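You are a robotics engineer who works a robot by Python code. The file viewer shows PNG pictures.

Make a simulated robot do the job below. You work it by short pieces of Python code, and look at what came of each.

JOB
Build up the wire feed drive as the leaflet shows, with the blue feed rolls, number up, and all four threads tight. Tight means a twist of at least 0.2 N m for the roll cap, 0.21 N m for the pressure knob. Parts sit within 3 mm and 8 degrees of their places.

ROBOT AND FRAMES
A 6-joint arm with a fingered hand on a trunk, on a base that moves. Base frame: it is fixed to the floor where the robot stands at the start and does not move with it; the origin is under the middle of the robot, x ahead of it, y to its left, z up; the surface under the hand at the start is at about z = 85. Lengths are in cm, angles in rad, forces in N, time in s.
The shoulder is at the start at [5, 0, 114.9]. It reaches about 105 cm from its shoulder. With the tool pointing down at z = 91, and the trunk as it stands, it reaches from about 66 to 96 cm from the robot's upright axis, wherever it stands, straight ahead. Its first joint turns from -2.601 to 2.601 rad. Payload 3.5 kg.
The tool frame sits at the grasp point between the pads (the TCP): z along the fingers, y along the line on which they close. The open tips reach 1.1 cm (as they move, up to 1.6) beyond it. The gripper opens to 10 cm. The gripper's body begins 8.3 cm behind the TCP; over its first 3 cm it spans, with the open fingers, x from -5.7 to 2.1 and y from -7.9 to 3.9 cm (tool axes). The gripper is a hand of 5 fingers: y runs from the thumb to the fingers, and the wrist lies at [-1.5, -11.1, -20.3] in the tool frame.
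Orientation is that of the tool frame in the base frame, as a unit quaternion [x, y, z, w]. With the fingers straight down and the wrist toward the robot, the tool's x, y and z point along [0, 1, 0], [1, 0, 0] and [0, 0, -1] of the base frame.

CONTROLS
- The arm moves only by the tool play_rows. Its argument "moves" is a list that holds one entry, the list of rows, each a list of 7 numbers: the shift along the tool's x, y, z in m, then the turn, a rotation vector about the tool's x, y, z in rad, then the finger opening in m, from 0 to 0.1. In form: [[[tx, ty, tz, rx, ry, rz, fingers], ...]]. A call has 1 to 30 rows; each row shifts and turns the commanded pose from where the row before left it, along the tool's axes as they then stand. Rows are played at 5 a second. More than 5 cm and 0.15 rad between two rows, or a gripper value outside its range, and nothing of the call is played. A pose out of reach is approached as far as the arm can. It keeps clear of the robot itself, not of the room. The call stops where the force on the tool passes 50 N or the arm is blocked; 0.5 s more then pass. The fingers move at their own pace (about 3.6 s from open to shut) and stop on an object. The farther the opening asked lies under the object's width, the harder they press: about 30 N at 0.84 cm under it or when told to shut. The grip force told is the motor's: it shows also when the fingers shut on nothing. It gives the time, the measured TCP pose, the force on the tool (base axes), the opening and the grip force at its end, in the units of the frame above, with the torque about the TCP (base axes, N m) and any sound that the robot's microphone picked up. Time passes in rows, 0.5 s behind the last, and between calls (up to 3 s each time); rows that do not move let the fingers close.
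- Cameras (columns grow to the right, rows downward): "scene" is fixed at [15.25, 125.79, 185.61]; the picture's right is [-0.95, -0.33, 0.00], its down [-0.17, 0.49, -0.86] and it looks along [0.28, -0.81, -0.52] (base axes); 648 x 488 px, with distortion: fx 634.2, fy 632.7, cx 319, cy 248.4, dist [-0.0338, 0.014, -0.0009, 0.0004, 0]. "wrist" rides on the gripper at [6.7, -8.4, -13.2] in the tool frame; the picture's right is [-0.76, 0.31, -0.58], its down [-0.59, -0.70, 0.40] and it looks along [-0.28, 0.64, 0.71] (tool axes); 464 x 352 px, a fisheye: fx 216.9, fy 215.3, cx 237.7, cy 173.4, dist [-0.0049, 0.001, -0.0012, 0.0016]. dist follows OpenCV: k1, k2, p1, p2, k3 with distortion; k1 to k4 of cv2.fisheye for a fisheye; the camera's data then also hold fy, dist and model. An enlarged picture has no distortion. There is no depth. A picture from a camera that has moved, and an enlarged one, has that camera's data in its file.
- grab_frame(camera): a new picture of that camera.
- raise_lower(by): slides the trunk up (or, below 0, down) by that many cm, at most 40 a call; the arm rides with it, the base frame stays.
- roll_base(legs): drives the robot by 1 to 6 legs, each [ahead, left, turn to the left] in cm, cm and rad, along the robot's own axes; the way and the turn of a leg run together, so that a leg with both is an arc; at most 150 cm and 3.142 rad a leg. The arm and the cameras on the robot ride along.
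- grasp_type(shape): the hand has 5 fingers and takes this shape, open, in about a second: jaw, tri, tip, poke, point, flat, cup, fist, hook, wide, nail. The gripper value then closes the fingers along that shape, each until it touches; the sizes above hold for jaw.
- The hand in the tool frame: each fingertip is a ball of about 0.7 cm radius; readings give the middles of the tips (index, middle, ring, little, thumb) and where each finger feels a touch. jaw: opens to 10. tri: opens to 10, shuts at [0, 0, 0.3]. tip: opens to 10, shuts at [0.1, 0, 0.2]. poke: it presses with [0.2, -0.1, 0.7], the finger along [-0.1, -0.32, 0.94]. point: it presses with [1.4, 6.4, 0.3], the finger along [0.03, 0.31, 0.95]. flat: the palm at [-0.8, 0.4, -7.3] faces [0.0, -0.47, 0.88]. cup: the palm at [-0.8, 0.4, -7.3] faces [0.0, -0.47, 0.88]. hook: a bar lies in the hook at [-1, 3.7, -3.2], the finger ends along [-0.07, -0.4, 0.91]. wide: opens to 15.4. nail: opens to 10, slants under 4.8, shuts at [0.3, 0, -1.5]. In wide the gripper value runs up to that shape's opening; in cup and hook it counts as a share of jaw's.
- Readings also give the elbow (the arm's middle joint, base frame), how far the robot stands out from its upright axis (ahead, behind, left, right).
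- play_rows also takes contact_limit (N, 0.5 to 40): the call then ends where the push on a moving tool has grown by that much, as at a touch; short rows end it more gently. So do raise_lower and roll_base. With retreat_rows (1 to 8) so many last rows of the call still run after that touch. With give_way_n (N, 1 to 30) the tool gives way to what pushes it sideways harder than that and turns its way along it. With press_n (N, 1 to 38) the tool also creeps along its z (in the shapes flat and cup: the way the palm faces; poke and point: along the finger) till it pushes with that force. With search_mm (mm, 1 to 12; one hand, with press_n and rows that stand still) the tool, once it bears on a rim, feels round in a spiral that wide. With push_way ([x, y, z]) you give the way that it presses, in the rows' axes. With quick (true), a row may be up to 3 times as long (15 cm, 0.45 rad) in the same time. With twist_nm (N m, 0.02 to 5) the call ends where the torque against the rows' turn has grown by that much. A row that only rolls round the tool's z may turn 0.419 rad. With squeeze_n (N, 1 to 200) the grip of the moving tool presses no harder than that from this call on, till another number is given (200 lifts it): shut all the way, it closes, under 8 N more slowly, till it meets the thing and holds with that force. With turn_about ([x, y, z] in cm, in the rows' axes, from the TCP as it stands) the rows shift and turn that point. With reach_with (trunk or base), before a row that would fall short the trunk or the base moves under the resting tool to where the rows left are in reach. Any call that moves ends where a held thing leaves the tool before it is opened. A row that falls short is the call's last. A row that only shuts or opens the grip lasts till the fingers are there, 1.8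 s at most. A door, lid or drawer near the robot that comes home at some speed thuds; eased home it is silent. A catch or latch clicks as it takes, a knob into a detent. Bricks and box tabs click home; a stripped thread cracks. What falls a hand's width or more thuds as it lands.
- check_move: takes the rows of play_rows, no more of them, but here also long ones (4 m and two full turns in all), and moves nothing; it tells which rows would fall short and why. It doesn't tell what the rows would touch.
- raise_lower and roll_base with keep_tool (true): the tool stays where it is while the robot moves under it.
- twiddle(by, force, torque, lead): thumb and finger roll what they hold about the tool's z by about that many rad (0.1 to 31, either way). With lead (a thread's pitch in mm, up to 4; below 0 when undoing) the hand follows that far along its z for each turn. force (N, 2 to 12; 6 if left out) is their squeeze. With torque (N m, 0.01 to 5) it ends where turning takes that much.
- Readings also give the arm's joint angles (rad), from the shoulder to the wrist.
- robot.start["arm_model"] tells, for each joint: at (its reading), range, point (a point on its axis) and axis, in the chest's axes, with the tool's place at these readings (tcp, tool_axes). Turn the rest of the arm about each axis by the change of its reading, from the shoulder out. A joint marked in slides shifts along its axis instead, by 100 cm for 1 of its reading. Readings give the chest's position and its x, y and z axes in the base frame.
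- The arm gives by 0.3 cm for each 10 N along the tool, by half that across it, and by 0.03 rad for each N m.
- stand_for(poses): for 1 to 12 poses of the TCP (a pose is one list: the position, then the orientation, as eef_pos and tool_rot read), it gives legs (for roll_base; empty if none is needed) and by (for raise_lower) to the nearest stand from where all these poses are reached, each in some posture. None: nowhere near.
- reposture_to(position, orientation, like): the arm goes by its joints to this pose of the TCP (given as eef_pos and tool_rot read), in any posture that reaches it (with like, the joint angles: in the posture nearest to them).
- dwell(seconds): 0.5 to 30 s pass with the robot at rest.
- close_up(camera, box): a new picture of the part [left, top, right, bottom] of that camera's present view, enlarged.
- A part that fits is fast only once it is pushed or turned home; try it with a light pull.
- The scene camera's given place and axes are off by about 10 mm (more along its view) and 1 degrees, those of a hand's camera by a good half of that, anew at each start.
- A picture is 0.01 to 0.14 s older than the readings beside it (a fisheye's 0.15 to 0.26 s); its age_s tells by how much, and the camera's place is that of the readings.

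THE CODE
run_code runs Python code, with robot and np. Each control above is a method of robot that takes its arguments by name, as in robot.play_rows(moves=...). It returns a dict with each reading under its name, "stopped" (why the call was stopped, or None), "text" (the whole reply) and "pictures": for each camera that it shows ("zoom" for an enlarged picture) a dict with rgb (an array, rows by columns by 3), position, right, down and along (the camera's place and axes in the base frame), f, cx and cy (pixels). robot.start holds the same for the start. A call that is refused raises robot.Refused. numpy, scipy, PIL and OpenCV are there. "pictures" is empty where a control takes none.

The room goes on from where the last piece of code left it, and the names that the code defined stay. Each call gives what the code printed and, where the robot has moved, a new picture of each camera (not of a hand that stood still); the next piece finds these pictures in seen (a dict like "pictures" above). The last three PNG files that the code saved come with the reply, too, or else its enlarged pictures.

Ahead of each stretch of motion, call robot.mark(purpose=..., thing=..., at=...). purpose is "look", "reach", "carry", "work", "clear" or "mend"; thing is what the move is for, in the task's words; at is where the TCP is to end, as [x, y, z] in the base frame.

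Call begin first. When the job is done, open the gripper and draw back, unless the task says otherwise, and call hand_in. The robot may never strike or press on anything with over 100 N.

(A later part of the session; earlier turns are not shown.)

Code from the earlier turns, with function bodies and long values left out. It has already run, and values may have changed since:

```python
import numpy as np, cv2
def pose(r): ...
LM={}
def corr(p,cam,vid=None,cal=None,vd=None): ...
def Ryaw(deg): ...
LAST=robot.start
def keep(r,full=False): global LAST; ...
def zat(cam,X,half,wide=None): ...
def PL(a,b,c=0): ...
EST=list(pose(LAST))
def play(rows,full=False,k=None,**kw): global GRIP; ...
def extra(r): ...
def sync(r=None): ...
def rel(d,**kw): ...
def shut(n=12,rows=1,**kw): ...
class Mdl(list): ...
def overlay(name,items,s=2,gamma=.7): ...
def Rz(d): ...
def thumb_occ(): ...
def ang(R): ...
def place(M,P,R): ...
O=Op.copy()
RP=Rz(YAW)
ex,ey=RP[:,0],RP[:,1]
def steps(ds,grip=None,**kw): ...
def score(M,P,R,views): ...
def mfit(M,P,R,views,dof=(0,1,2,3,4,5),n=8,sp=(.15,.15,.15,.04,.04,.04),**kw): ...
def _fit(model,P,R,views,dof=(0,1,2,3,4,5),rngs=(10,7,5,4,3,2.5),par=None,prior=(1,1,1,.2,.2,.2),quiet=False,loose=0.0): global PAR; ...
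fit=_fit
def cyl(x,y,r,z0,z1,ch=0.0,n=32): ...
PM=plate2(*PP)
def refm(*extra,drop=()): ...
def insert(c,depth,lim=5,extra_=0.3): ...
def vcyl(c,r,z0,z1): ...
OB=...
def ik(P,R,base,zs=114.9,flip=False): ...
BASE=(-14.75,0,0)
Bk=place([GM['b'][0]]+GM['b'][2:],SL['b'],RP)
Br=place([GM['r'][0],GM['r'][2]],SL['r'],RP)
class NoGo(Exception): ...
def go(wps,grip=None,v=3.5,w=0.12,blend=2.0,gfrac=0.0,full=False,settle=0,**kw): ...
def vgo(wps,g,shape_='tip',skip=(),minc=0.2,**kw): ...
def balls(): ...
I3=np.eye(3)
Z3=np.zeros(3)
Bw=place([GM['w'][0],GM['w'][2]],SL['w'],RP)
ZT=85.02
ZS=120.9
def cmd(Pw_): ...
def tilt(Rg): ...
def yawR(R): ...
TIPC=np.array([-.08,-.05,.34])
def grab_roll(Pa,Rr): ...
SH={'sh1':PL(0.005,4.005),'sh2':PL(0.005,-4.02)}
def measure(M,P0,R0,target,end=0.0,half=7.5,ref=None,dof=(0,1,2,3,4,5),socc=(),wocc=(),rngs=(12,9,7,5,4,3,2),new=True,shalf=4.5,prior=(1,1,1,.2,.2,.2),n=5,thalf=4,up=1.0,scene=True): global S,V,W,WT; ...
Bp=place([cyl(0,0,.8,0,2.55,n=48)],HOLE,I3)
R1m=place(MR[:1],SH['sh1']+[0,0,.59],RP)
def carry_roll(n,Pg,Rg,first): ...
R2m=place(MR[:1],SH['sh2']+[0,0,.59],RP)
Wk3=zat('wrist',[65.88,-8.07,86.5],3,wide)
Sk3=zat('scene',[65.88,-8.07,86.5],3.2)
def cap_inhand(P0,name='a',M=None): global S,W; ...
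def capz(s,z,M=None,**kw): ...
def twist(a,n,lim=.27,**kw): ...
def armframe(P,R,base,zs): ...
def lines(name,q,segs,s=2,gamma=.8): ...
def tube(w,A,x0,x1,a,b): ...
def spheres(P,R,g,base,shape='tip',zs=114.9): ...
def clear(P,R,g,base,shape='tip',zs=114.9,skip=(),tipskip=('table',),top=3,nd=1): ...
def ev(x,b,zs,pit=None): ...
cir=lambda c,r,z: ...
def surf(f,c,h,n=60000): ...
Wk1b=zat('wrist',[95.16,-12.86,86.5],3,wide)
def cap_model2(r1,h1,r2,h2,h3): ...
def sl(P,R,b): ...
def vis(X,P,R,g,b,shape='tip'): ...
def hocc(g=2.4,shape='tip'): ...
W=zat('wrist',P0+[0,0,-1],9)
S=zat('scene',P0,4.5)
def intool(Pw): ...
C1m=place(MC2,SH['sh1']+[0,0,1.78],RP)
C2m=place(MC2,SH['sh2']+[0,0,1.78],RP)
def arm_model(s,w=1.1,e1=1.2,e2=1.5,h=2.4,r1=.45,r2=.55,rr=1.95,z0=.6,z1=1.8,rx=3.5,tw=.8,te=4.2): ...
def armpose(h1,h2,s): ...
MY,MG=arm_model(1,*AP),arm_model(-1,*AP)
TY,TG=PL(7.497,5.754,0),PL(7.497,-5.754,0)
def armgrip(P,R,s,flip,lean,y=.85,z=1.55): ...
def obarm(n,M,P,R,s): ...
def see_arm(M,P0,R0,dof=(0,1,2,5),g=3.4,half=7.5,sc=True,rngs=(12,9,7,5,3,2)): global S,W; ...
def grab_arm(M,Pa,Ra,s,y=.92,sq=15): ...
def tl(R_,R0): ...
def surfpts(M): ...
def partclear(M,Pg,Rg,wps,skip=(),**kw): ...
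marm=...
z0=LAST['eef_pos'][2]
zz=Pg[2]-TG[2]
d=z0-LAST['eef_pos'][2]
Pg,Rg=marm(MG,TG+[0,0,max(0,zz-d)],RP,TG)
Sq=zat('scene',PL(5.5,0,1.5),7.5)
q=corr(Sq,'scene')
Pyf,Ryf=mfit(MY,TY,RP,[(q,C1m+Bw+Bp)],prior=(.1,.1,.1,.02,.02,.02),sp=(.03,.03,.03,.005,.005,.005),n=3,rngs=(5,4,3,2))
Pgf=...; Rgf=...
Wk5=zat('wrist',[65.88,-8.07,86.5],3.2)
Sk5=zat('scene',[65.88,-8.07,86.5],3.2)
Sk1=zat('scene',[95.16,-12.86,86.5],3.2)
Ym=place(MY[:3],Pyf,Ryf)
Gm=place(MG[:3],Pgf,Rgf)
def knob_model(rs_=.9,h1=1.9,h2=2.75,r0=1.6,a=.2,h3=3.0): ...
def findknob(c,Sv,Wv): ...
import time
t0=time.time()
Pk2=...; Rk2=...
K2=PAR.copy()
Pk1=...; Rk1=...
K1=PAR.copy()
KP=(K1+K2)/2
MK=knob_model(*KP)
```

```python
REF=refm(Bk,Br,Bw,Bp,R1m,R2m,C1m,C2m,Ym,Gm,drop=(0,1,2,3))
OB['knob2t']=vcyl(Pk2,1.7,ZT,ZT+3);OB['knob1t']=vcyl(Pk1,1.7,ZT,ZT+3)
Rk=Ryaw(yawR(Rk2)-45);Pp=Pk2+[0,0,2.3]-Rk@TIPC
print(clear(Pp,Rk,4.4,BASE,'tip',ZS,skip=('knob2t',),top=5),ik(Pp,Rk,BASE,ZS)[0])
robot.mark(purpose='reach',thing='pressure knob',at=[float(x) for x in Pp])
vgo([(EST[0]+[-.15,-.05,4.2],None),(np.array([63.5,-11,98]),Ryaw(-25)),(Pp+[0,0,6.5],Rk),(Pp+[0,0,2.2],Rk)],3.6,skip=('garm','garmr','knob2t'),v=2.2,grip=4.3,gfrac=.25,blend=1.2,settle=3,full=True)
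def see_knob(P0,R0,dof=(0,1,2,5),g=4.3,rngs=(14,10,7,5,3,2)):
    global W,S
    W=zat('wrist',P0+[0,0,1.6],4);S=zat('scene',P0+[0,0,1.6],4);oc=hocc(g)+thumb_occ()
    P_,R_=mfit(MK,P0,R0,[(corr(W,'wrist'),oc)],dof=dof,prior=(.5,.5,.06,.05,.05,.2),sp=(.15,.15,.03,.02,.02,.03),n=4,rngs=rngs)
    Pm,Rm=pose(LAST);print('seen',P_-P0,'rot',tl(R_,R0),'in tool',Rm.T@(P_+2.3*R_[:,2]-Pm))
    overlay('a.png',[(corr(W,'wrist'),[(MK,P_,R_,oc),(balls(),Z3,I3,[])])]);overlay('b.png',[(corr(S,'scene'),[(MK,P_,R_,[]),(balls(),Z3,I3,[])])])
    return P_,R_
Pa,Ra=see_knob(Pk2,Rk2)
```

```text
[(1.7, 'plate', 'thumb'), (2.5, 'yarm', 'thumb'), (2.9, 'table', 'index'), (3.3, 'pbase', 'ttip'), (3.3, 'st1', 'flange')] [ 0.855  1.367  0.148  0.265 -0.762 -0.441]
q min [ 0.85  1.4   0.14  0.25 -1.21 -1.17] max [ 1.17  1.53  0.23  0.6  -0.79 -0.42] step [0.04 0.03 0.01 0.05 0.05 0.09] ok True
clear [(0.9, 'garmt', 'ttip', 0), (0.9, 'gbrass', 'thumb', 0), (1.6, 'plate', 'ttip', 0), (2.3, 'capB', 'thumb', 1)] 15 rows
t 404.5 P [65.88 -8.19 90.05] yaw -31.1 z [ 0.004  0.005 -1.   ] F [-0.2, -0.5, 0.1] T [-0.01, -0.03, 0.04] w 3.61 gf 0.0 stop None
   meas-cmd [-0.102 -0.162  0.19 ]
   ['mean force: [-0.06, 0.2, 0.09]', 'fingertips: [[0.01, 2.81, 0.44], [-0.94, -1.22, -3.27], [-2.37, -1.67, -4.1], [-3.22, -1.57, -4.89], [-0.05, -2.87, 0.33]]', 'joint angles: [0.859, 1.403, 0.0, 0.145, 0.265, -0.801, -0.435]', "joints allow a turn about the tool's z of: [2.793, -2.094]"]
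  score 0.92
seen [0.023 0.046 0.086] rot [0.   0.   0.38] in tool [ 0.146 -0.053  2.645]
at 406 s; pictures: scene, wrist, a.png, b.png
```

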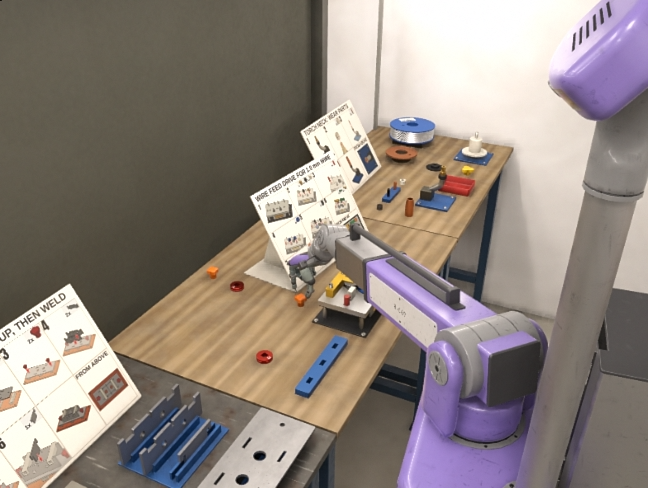

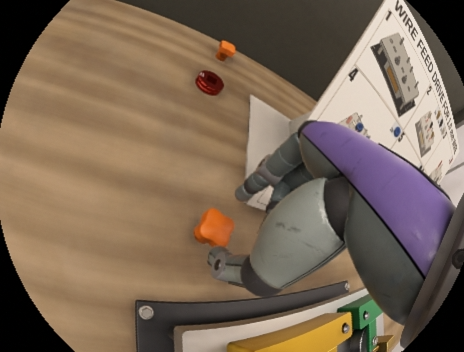

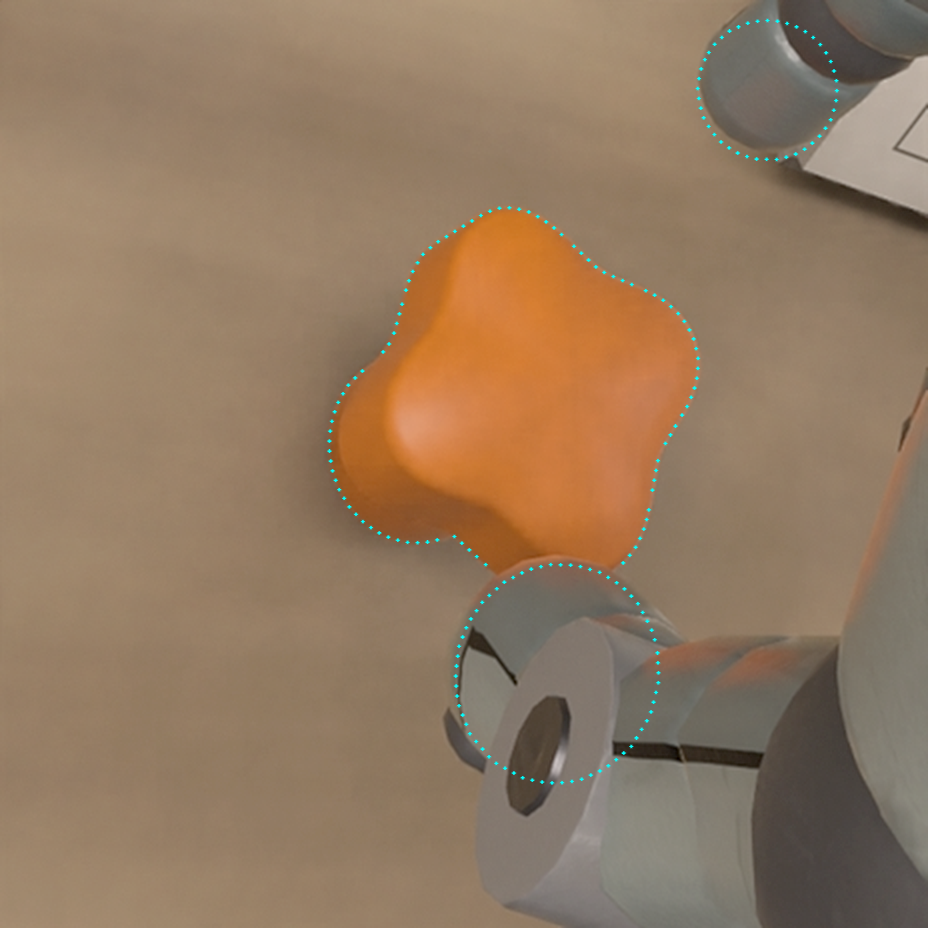

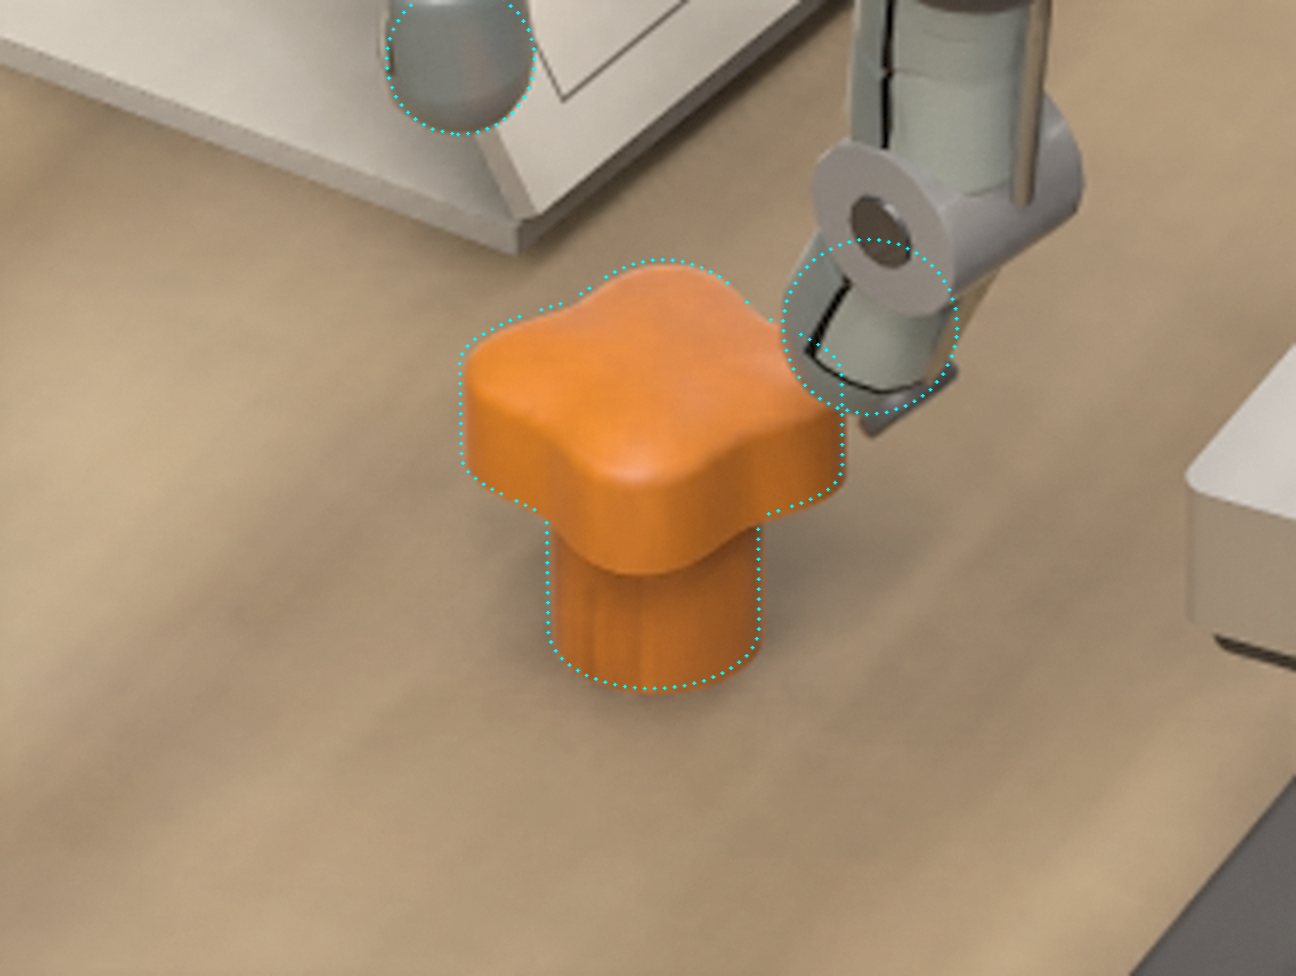

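```python
def grab_knob(Pa,Ra):
    Pm,Rm=pose(LAST);d=Pa+[0,0,2.27]-(Pm+Rm@[-.03,-.05,.34]);P0_=EST[0].copy()
    go([(P0_+[d[0],d[1],-.8],None),(P0_+d,None)],v=.8,blend=.3,k=0,settle=1,contact_limit=2.5,full=True)
    if LAST['stopped']: raise NoGo('touch')
    Pm,Rm=pose(LAST);print('in tool',Rm.T@(Pa+[0,0,2.27]-Pm))
    shut(7,rows=2)
grab_knob(Pa,Ra);OB.pop('knob2t')
SH['st1']=PL(7.497,9.502,0);SH['st2']=PL(7.497,-9.502,0)
robot.mark(purpose='carry',thing='pressure knob',at=[float(x) for x in SH['st1']+[0,0,5.4]])
rel([0,0,1.2],v=.6,full=True,settle=1,k=0)
Pg,Rg=see_knob(Pa+[0,0,1.2],Ra,dof=range(6),g=2.6)
```

```text
t 410.4 P [66.17 -7.91 87.7 ] yaw -31.1 z [ 0.003  0.006 -1.   ] F [0.0, 0.3, 0.0] T [0.0, 0.05, -0.03] w 3.61 gf 0.0 stop None
   meas-cmd [0.121 0.003 0.117]
   ['fingertips: [[0.01, 2.81, 0.44], [-0.94, -1.22, -3.27], [-2.37, -1.67, -4.1], [-3.22, -1.57, -4.89], [-0.05, -2.87, 0.33]]', 'joint angles: [0.853, 1.367, 0.0, 0.148, 0.272, -0.764, -0.443]', "joints allow a turn about the tool's z of: [2.793, -1.92]"]
in tool [-0.229 -0.154  0.323]
t 412.2 P [66.18 -7.91 87.72] yaw -31.1 z [ 0.004  0.005 -1.   ] F [-1.1, 0.3, 0.5] T [-0.01, 0.0, -0.01] w 2.54 gf 7.2 stop None
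   meas-cmd [0.131 0.003 0.137]
   ['mean force: [-0.04, 0.08, 0.26]', 'fingertips: [[0.15, 1.69, 0.37], [-0.75, -1.66, -4.35], [-2.3, -1.9, -4.97], [-3.08, -1.82, -5.91], [0.0, -2.42, 0.26]]', 'touch: [[0.1, 1.32, 0.46], -, -, -, [-0.01, -1.83, 0.27]]', 'joint angles: [0.853, 1.367, 0.0, 0.148, 0.272, -0.764, -0.443]', "joints allow a turn about the tool's z of: [2.793, -1.92]"]
t 413.6 P [66.01 -7.8  88.9 ] yaw -31.1 z [ 0.003  0.006 -1.   ] F [0.3, -0.2, -0.5] T [0.02, 0.01, 0.03] w 2.53 gf 7.1 stop None
   meas-cmd [-0.052  0.113  0.103]
   ['fingertips: [[0.14, 1.74, 0.45], [-0.86, -1.48, -4.93], [-2.3, -1.94, -5.51], [-3.21, -1.69, -6.32], [0.01, -2.32, 0.24]]', 'touch: [[-0.04, 1.34, 0.5], -, -, -, [-0.08, -1.82, 0.33]]', 'joint angles: [0.853, 1.386, 0.0, 0.145, 0.267, -0.782, -0.435]', "joints allow a turn about the tool's z of: [2.793, -2.094]"]
  score 0.93
seen [-0.154  0.193 -0.168] rot [0.13 0.35 0.37] in tool [-0.15  -0.178  0.462]
at 414 s; pictures: scene, wrist, a.png, b.png
```

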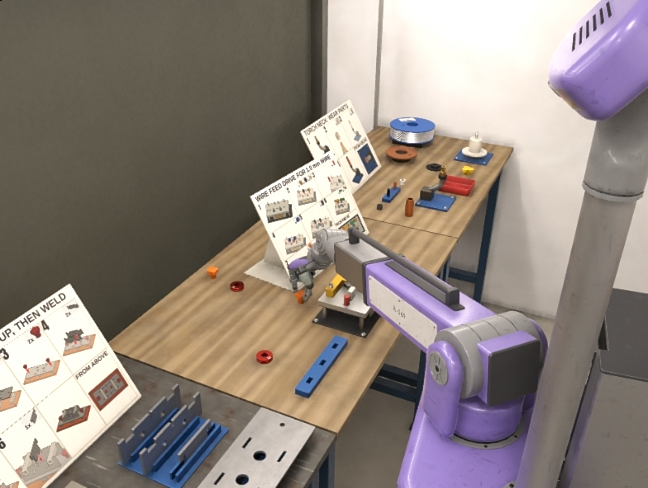

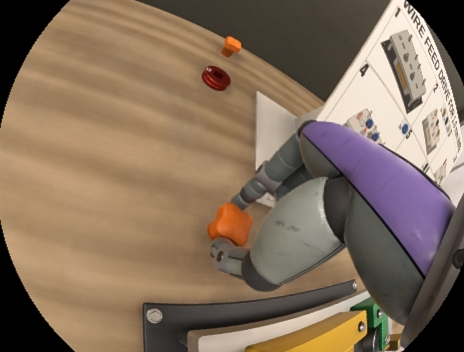

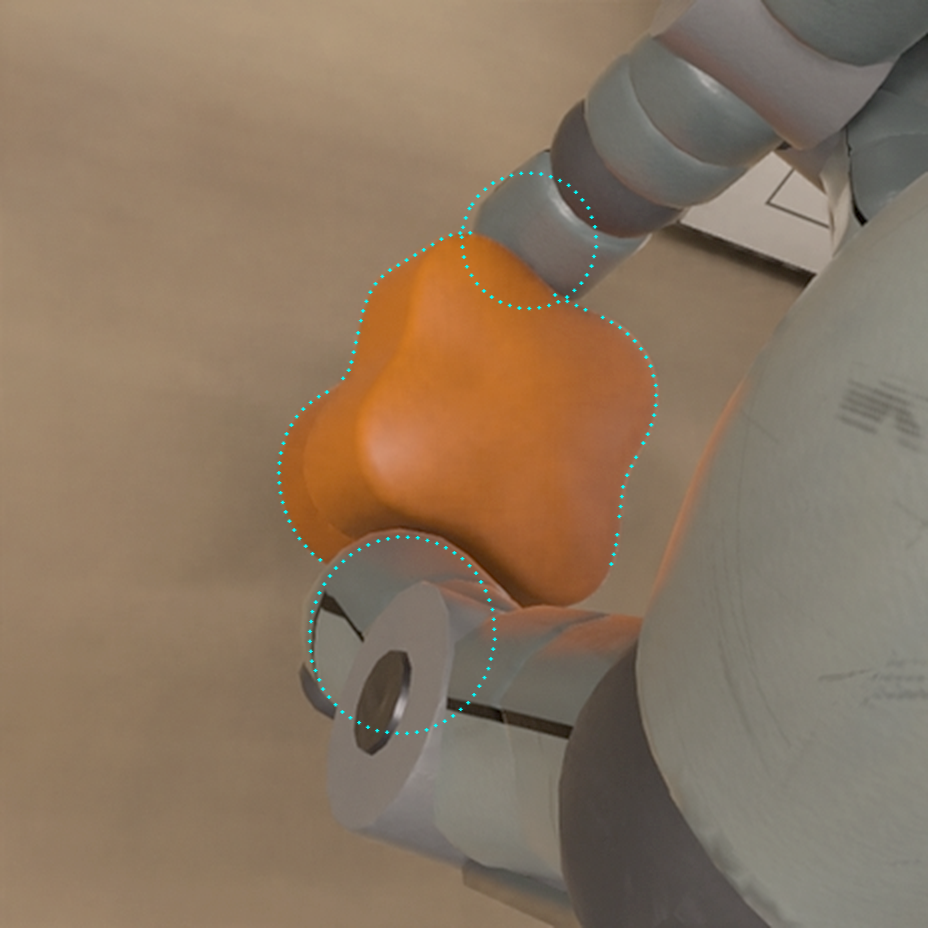

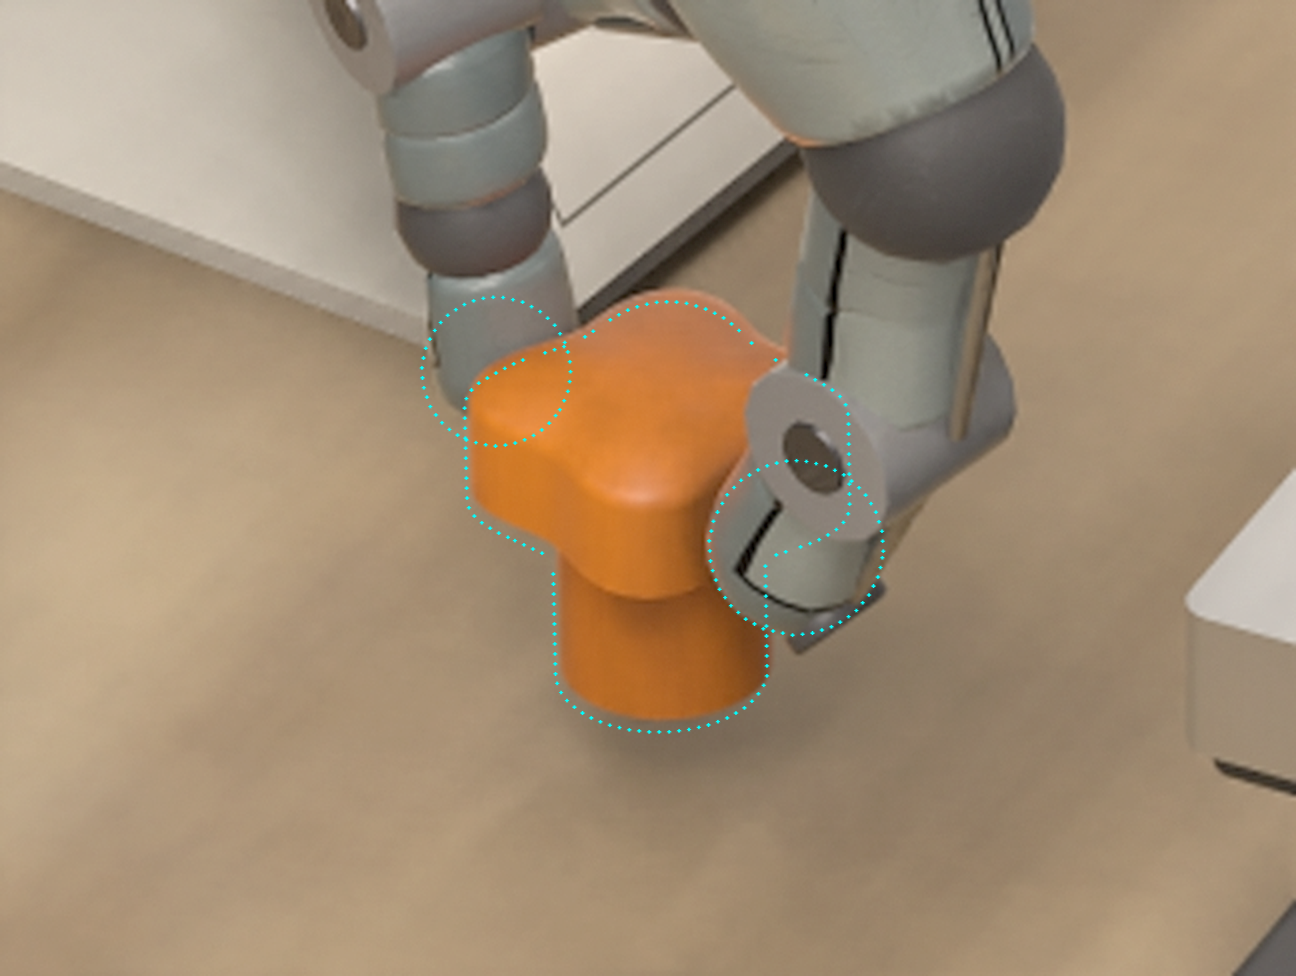

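```python
Pm,Rm=pose(LAST);offK=Rm.T@(Pg-Pm);RK=Rm.T@Rg;Rc=Ryaw(-7.1)
Ph=SH['st1']+[0,0,3.95]-Rc@offK
wp=[(EST[0]+[-.5,0,7.5],Ryaw(-27)),(np.array([61,-7,100.2]),Ryaw(-13)),(Ph+[0,0,1.9],Rc),(Ph,Rc)];kw=dict(v=2,blend=1.4)
if partclear(MK,cmd(Pg),Rg,wp,**kw)>.3:
    vgo(wp,3,settle=4,full=True,**kw)
    def mknob(s,z,R0=None,pr=1):
        if R0 is None:
            global W
            W=zat('wrist',SH[s]+[0,0,z+1.6],4);Sv=zat('scene',SH[s]+[0,0,z+1.6],4);vv=[(corr(W,'wrist'),thumb_occ()),(corr(Sv,'scene'),hocc(3.3))];b=[]
            for a in range(0,90,15):
                P_,R_=fit(MK,SH[s]+[0,0,z],Rz(a),vv,dof=(2,5),rngs=(14,8,4),loose=.15,quiet=True,prior=(1,1,1,1,1,1));b.append((score(MK,P_,R_,vv[1:]),P_[2]-O[2],a,R_))
            _,z,_,R0=max(b)
        P_,R_=measure(MK,SH[s]+[0,0,z],R0,SH[s],0,prior=(pr,pr,.3,.05,.05,.3),up=1.2,thalf=3.8,socc=hocc(3.2),n=3);print('in tool',intool(P_+2.3*R_[:,2]));return P_,R_
    Pg,Rg=mknob('st1',3.95,Rc@RK)
```

```text
part [(0.45, 'st1', 11), (1.58, 'yarm', 11), (1.68, 'table', 0), (3.94, 'plate', 11), (4.08, 'gwhite', 11)]
q min [ 0.86  1.4   0.1   0.27 -1.16 -1.01] max [ 1.02  1.57  0.14  0.54 -0.79 -0.44] step [0.03 0.03 0.01 0.05 0.06 0.11] ok True
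clear [(2.5, 'st1', 'ttip', 11), (2.9, 'plate', 'thumb', 0), (2.9, 'yarm', 'thumb', 0), (3.8, 'gwhite', 'ttip', 11)] 12 rows
t 416.9 P [57.05 -6.45 98.3 ] yaw -7.1 z [ 0.001  0.008 -1.   ] F [-0.6, 0.2, -0.3] T [-0.02, 0.03, -0.04] w 2.53 gf 6.7 stop None
   meas-cmd [ 0.031 -0.011  0.042]
   ['mean force: [-0.03, -0.14, -0.19]', 'fingertips: [[0.14, 1.74, 0.45], [-0.86, -1.48, -4.93], [-2.3, -1.94, -5.51], [-3.21, -1.69, -6.32], [0.01, -2.32, 0.24]]', 'touch: [[0.03, 1.28, 0.38], -, -, -, [-0.01, -1.81, 0.35]]', 'joint angles: [1.018, 1.534, 0.0, 0.099, 0.541, -1.154, -1.012]', "joints allow a turn about the tool's z of: [2.967, -1.571]"]
fit n 335 inl 0.84 med 0.27 bias -0.01 shift [0. 0. 0.] par []
  view shift [0.059 0.009 0.015] [0.002 0.    0.   ]
  score 0.94
hand camera alone [-0.092  0.004  4.121] [ 0.3  0.6 45.6]
  score 0.89
offset [-0.078  0.001  4.107] angles [ 0.4  0.5 45.7] end [-0.078  0.001  4.107]
in tool [-0.165 -0.34   0.376]
at 417 s; pictures: scene, wrist, a.png, b.png
```

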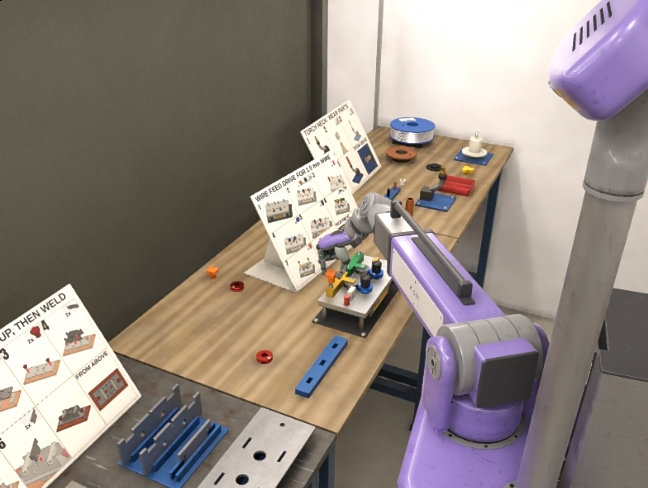

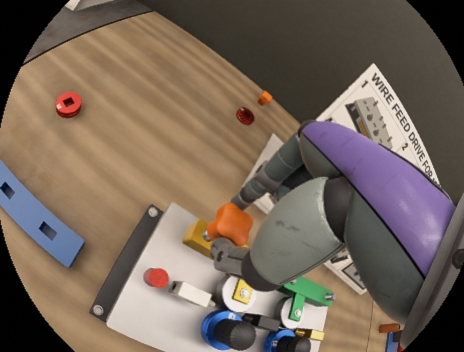

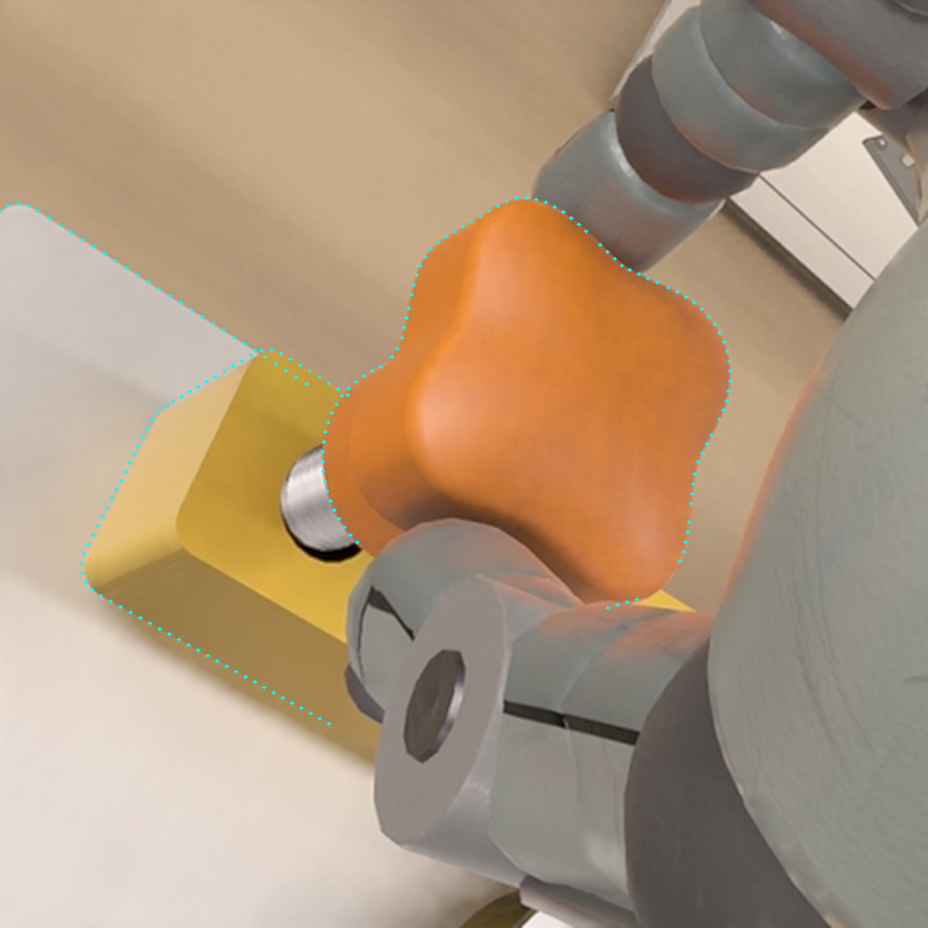

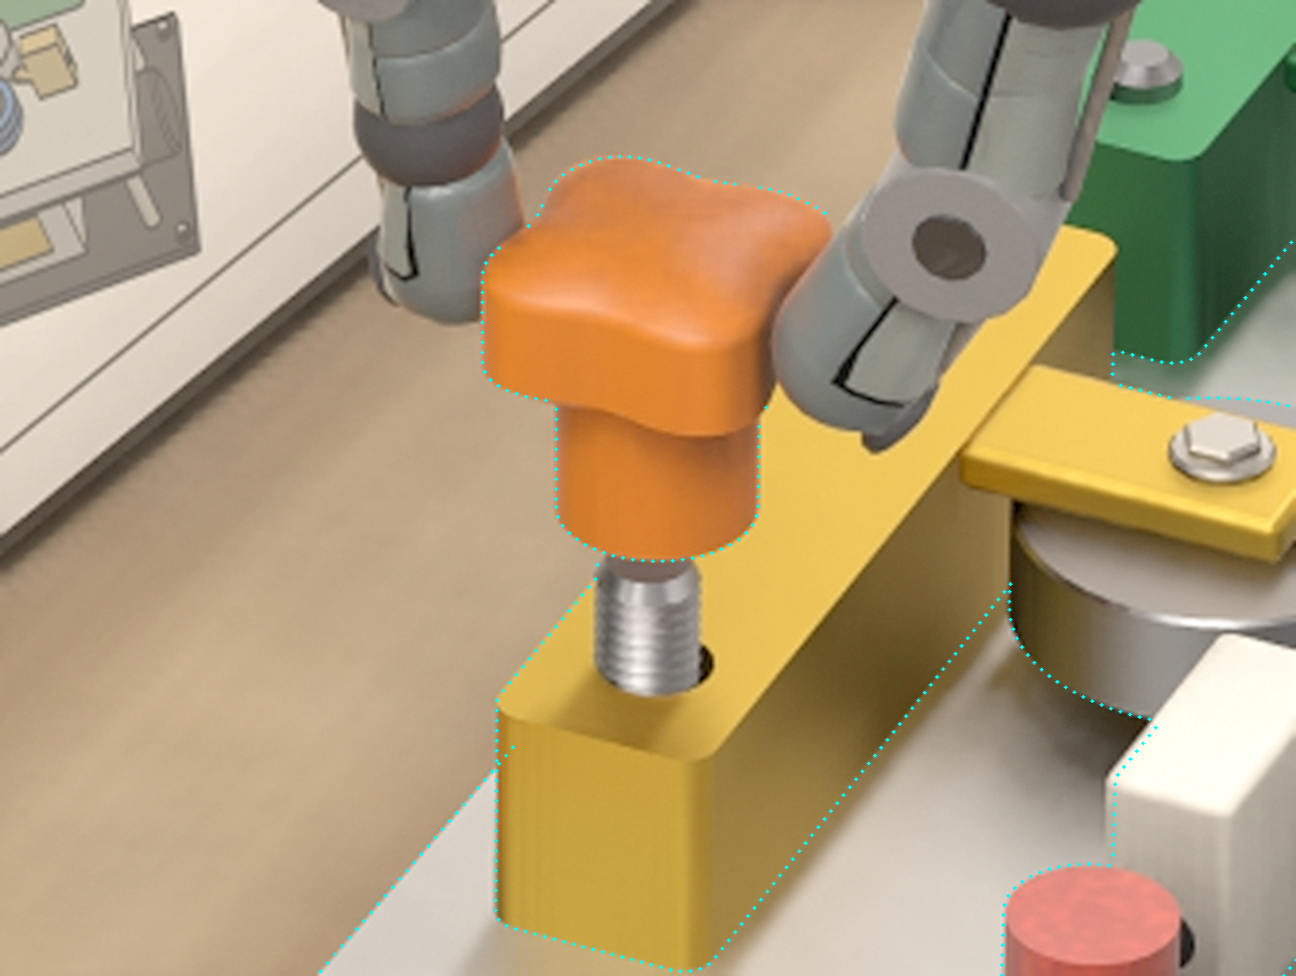

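```python
z0=LAST['eef_pos'][2];zz=Pg[2]-O[2]
steps([.07*ex-[0,0,.1],[0,0,-.2],[0,0,-.2]]+[[0,0,-.12]]*11,contact_limit=2.5,full=True)
d=z0-LAST['eef_pos'][2];print('went',d)
Pg,Rg=mknob('st1',zz-d,Rg)
```

```text
t 419.7 P [57.03 -6.41 96.97] yaw -7.1 z [ 0.001  0.008 -1.   ] F [0.8, -1.3, -0.2] T [0.0, 0.01, 0.01] w 2.3 gf 7.5 stop stopped in row 11: the force on the tool changed by as much as was asked; the commanded pose now lies on the row's line, as far along as the tool got
   meas-cmd [-0.068  0.041  0.519]
   ['fingertips: [[-0.07, 1.83, 0.41], [-0.86, -1.48, -4.93], [-2.3, -1.94, -5.51], [-3.21, -1.69, -6.32], [0.06, -2.36, 0.31]]', 'touch: [[0.03, 1.33, 0.39], -, -, -, [0.11, -1.66, 0.31]]', 'joint angles: [1.018, 1.513, 0.0, 0.101, 0.545, -1.134, -1.025]', "joints allow a turn about the tool's z of: [2.967, -1.571]", "stopped in row 11: the force on the tool changed by as much as was asked; the commanded pose now lies on the row's line, as far along as the tool got"]
went 1.3299999999999983
fit n 310 inl 0.86 med 0.26 bias -0.01 shift [0. 0. 0.] par []
  view shift [-0.061 -0.1   -0.009] [0.001 0.001 0.001]
  score 0.93
hand camera alone [-0.026  0.013  2.81 ] [ 0.2 -0.3 44.3]
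  score 0.89
offset [ 0.001 -0.003  2.755] angles [ 0.5 -0.  44.3] end [ 0.001 -0.003  2.755]
in tool [-0.108 -0.153  0.372]
at 420 s; pictures: scene, wrist, a.png, b.png
```

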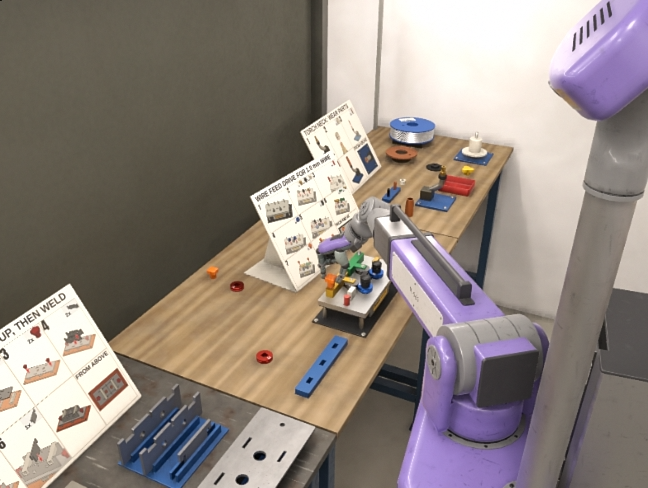

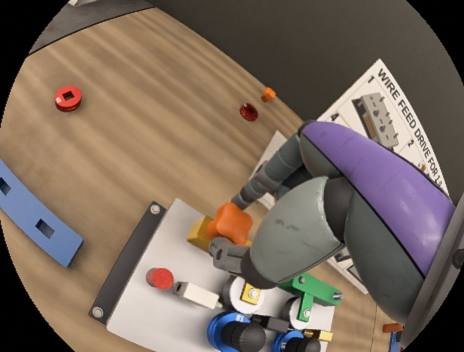

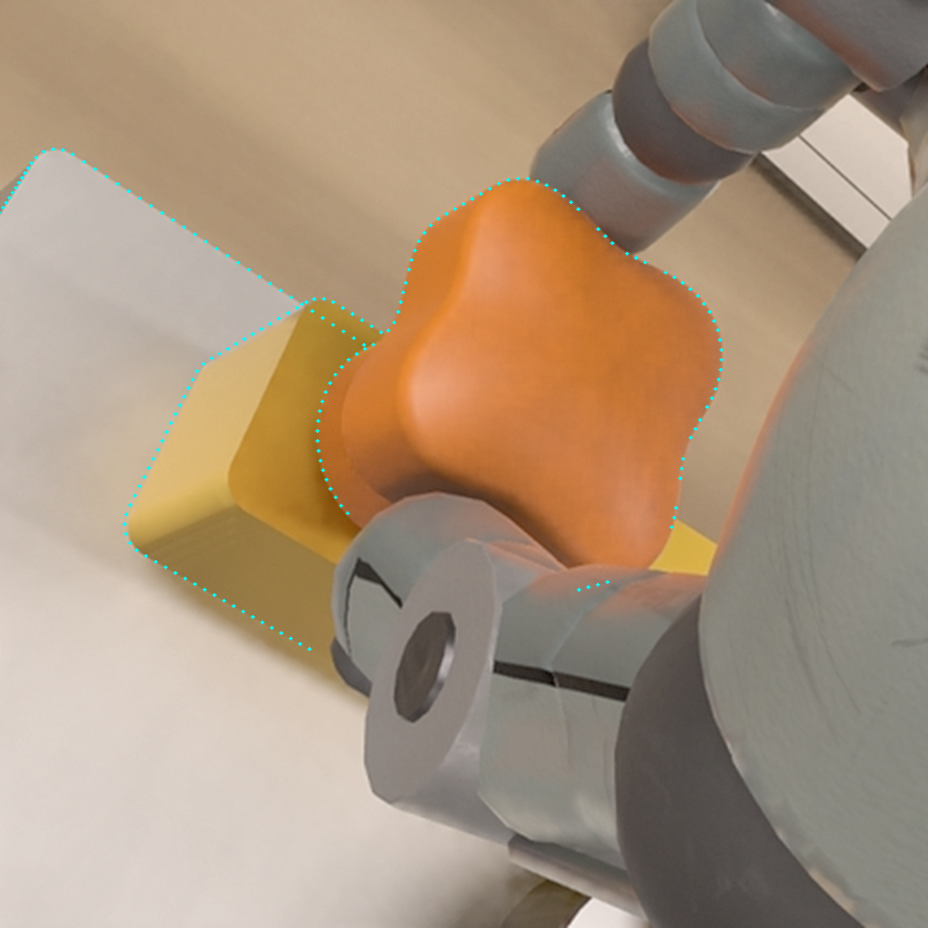

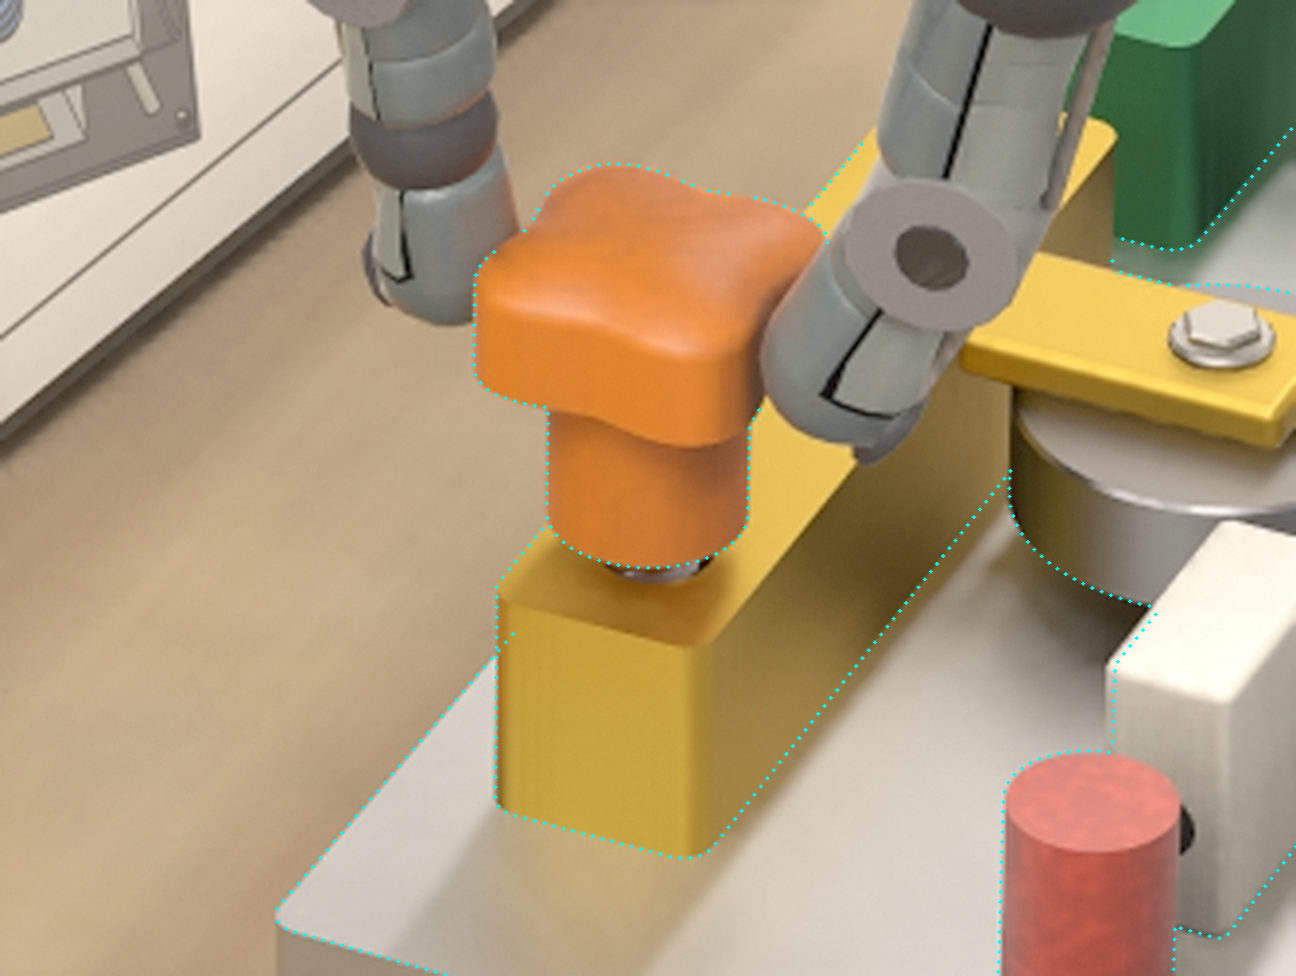

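```python
robot.mark(purpose='work',thing='pressure knob',at=[float(x) for x in EST[0]-[0,0,.4]])
r=robot.twiddle(by=18,force=8,torque=0.08,lead=1.7);sync(r);GRIP=LAST['grip_width']
Pg,Rg=mknob('st1',2.4,pr=.2)
```

```text
t 461.5 P [56.99 -6.41 96.75] yaw -7.1 z [ 0.001  0.008 -1.   ] F [-0.5, 0.2, 0.8] T [-0.02, -0.03, 0.04] w 2.98 gf 0.1 stop the twist at the wrist rose to the torque asked for
   ['fingertips: [[0.03, 2.23, 0.34], [-0.79, -1.26, -3.85], [-2.28, -1.82, -4.5], [-3.32, -1.72, -5.44], [0.09, -2.69, 0.35]]', 'joint angles: [1.018, 1.506, 0.0, 0.101, 0.546, -1.129, -1.028]', 'fingers rolled: 14.207', 'strokes: 21', 'stopped: the twist at the wrist rose to the torque asked for']
fit n 293 inl 0.87 med 0.27 bias -0.02 shift [0. 0. 0.] par []
  view shift [ 0.062 -0.056  0.146] [ 0.001  0.001 -0.002]
  score 0.90
hand camera alone [-0.025  0.015  2.356] [-0.3 -0.2 91.7]
  score 0.88
offset [-0.005 -0.001  2.31 ] angles [-0.  -0.  91.8] end [-0.005 -0.001  2.31 ]
in tool [-0.155 -0.253  0.751]
at 462 s; pictures: scene, wrist, a.png, b.png
```

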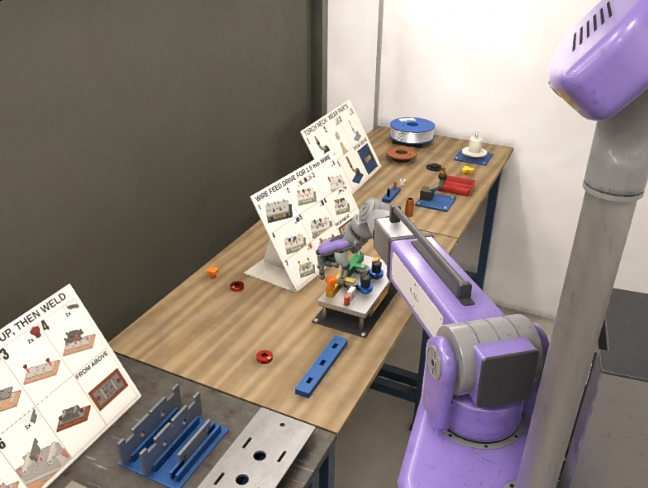

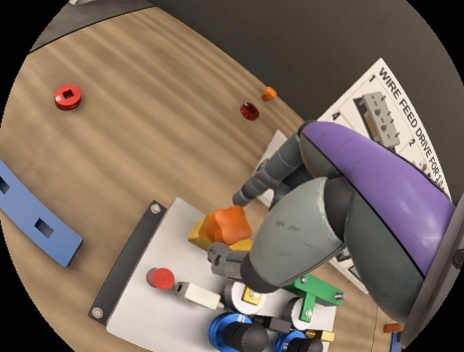

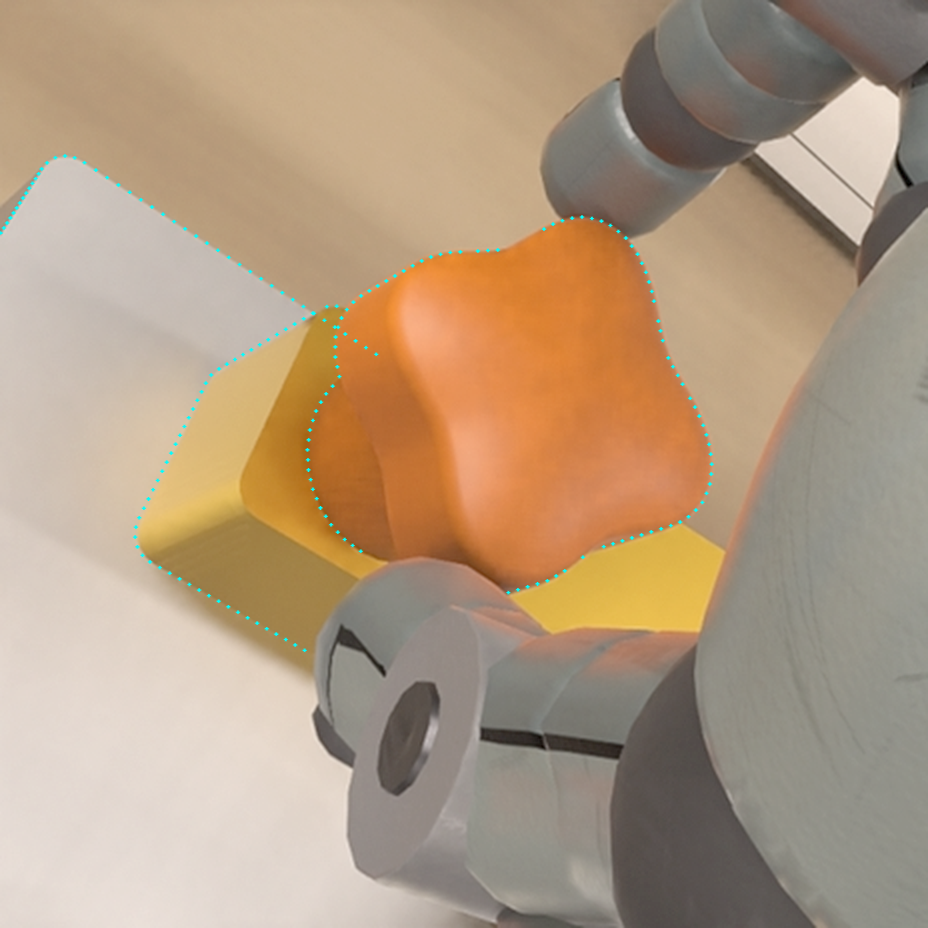

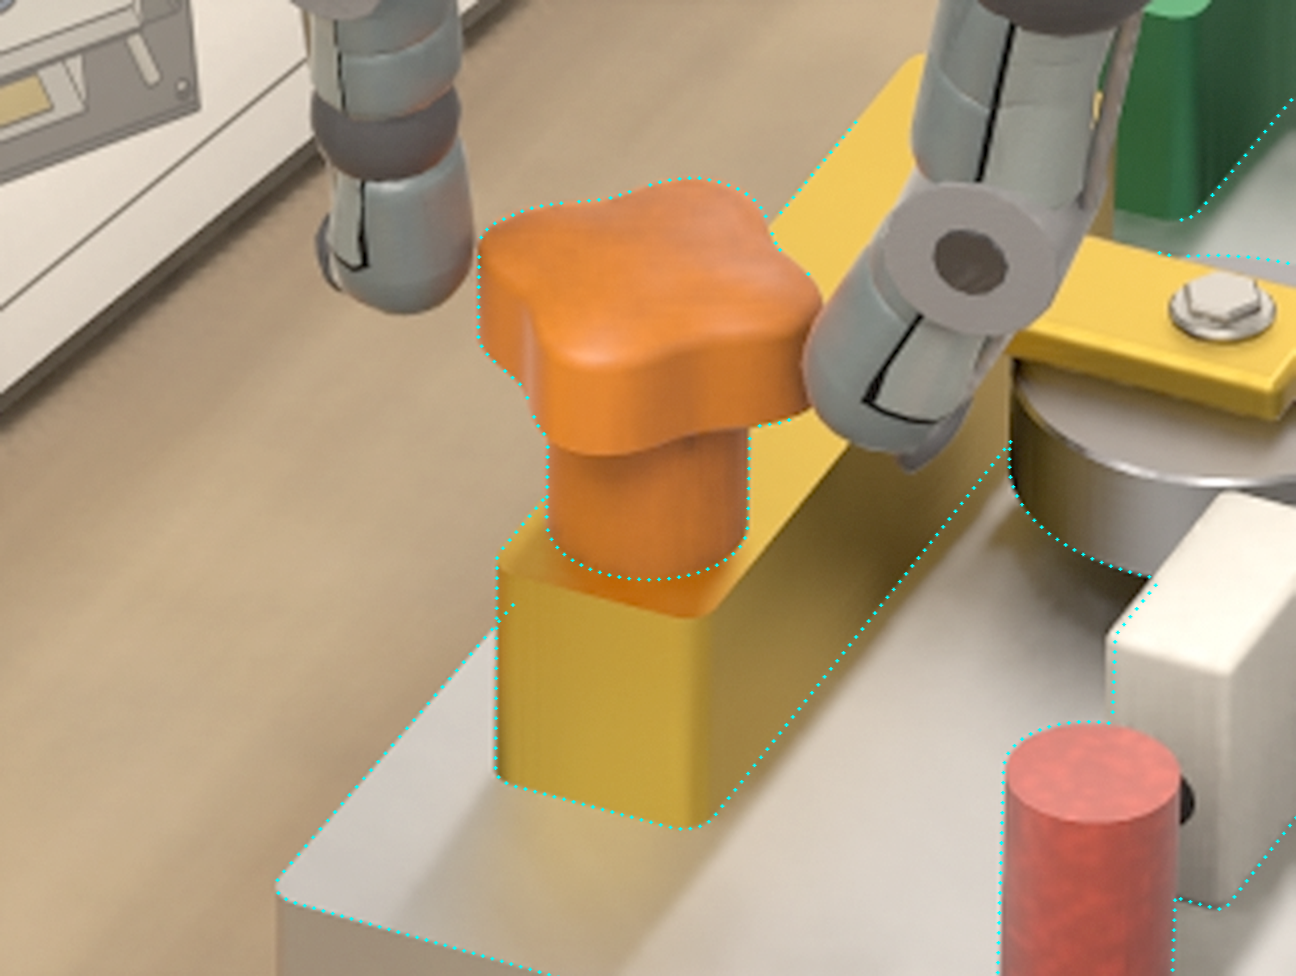

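```python
GRIP=3.5
steps([EST[1]@[-.05,-.07,.18]]*2,k=0)
shut(25,rows=2);print(LAST['eef_pos'])
twist(.035,20,.28)
r=robot.dwell(seconds=0.5);keep(r);extra(r)
Pg,Rg=mknob('st1',2.33,pr=.2)
```

```text
t 462.2 P [56.89 -6.6  96.35] yaw -7.1 z [ 0.003  0.008 -1.   ] F [0.0, 0.3, -1.0] T [0.0, -0.05, 0.02] w 2.91 gf 0.1 stop None
   meas-cmd [ 0.051 -0.111 -0.039]
t 463.6 P [56.84 -6.44 96.32] yaw -6.9 z [ 0.003  0.008 -1.   ] F [-0.2, 1.9, 0.9] T [-0.01, 0.0, 0.01] w 2.34 gf 24.5 stop None
   meas-cmd [ 0.001  0.049 -0.069]
   ['mean force: [-0.2, 1.14, 0.08]', 'fingertips: [[-0.01, 1.89, 0.47], [-0.82, -1.51, -4.28], [-2.33, -1.9, -4.92], [-3.09, -1.73, -5.81], [0.13, -2.08, 0.3]]', 'touch: [[-0.1, 1.49, 0.4], -, -, -, [-0.1, -1.72, 0.32]]', 'joint angles: [1.019, 1.499, 0.0, 0.101, 0.552, -1.126, -1.035]', "joints allow a turn about the tool's z of: [2.967, -1.571]"]
[56.84, -6.44, 96.32]
t 467.4 P [57.05 -6.38 96.36] yaw -29.4 z [ 0.001  0.005 -1.   ] F [0.1, -0.8, -0.3] T [0.04, 0.0, 0.29] w 2.07 gf 25.1 stop stopped in row 13: the torque grew by the amount asked; the commanded pose is now the measured one
   meas-cmd [ 0.211  0.104 -0.022]
   ['fingertips: [[-0.02, 1.66, 0.35], [-0.82, -1.59, -4.92], [-2.26, -1.95, -5.46], [-3.28, -1.72, -6.28], [-0.25, -2.23, 0.28]]', 'touch: [[-0.03, 1.34, 0.38], -, -, -, [-0.19, -1.65, 0.29]]', 'joint angles: [0.963, 1.497, 0.0, 0.072, 0.332, -0.93, -0.564]', "joints allow a turn about the tool's z of: [2.618, -1.92]", 'stopped in row 13: the torque grew by the amount asked; the commanded pose is now the measured one']
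t 467.9 P [57.05 -6.38 96.36] yaw -29.4 z [ 0.001  0.005 -1.   ] F [0.6, -0.2, 0.5] T [0.01, -0.02, 0.28] w 2.07 gf 24.8 stop None
   ['mean force: [0.01, -0.58, 0.11]', 'fingertips: [[-0.02, 1.66, 0.35], [-0.82, -1.59, -4.92], [-2.26, -1.95, -5.46], [-3.28, -1.72, -6.28], [-0.25, -2.23, 0.28]]', 'touch: [[-0.05, 1.46, 0.34], -, -, -, [-0.26, -1.67, 0.34]]', 'joint angles: [0.963, 1.497, 0.0, 0.072, 0.332, -0.93, -0.564]']
fit n 250 inl 0.87 med 0.3 bias 0.04 shift [0. 0. 0.] par []
  view shift [-0.055 -0.066 -0.036] [0.001 0.001 0.002]
  score 0.83
hand camera alone [-0.016  0.004  2.316] [-0.1  0.2 80.6]
  score 0.81
offset [-0.005 -0.002  2.299] angles [-0.   0.1 80.7] end [-0.005 -0.002  2.299]
in tool [-0.197 -0.095  0.186]
at 468 s; pictures: scene, wrist, a.png, b.png
```

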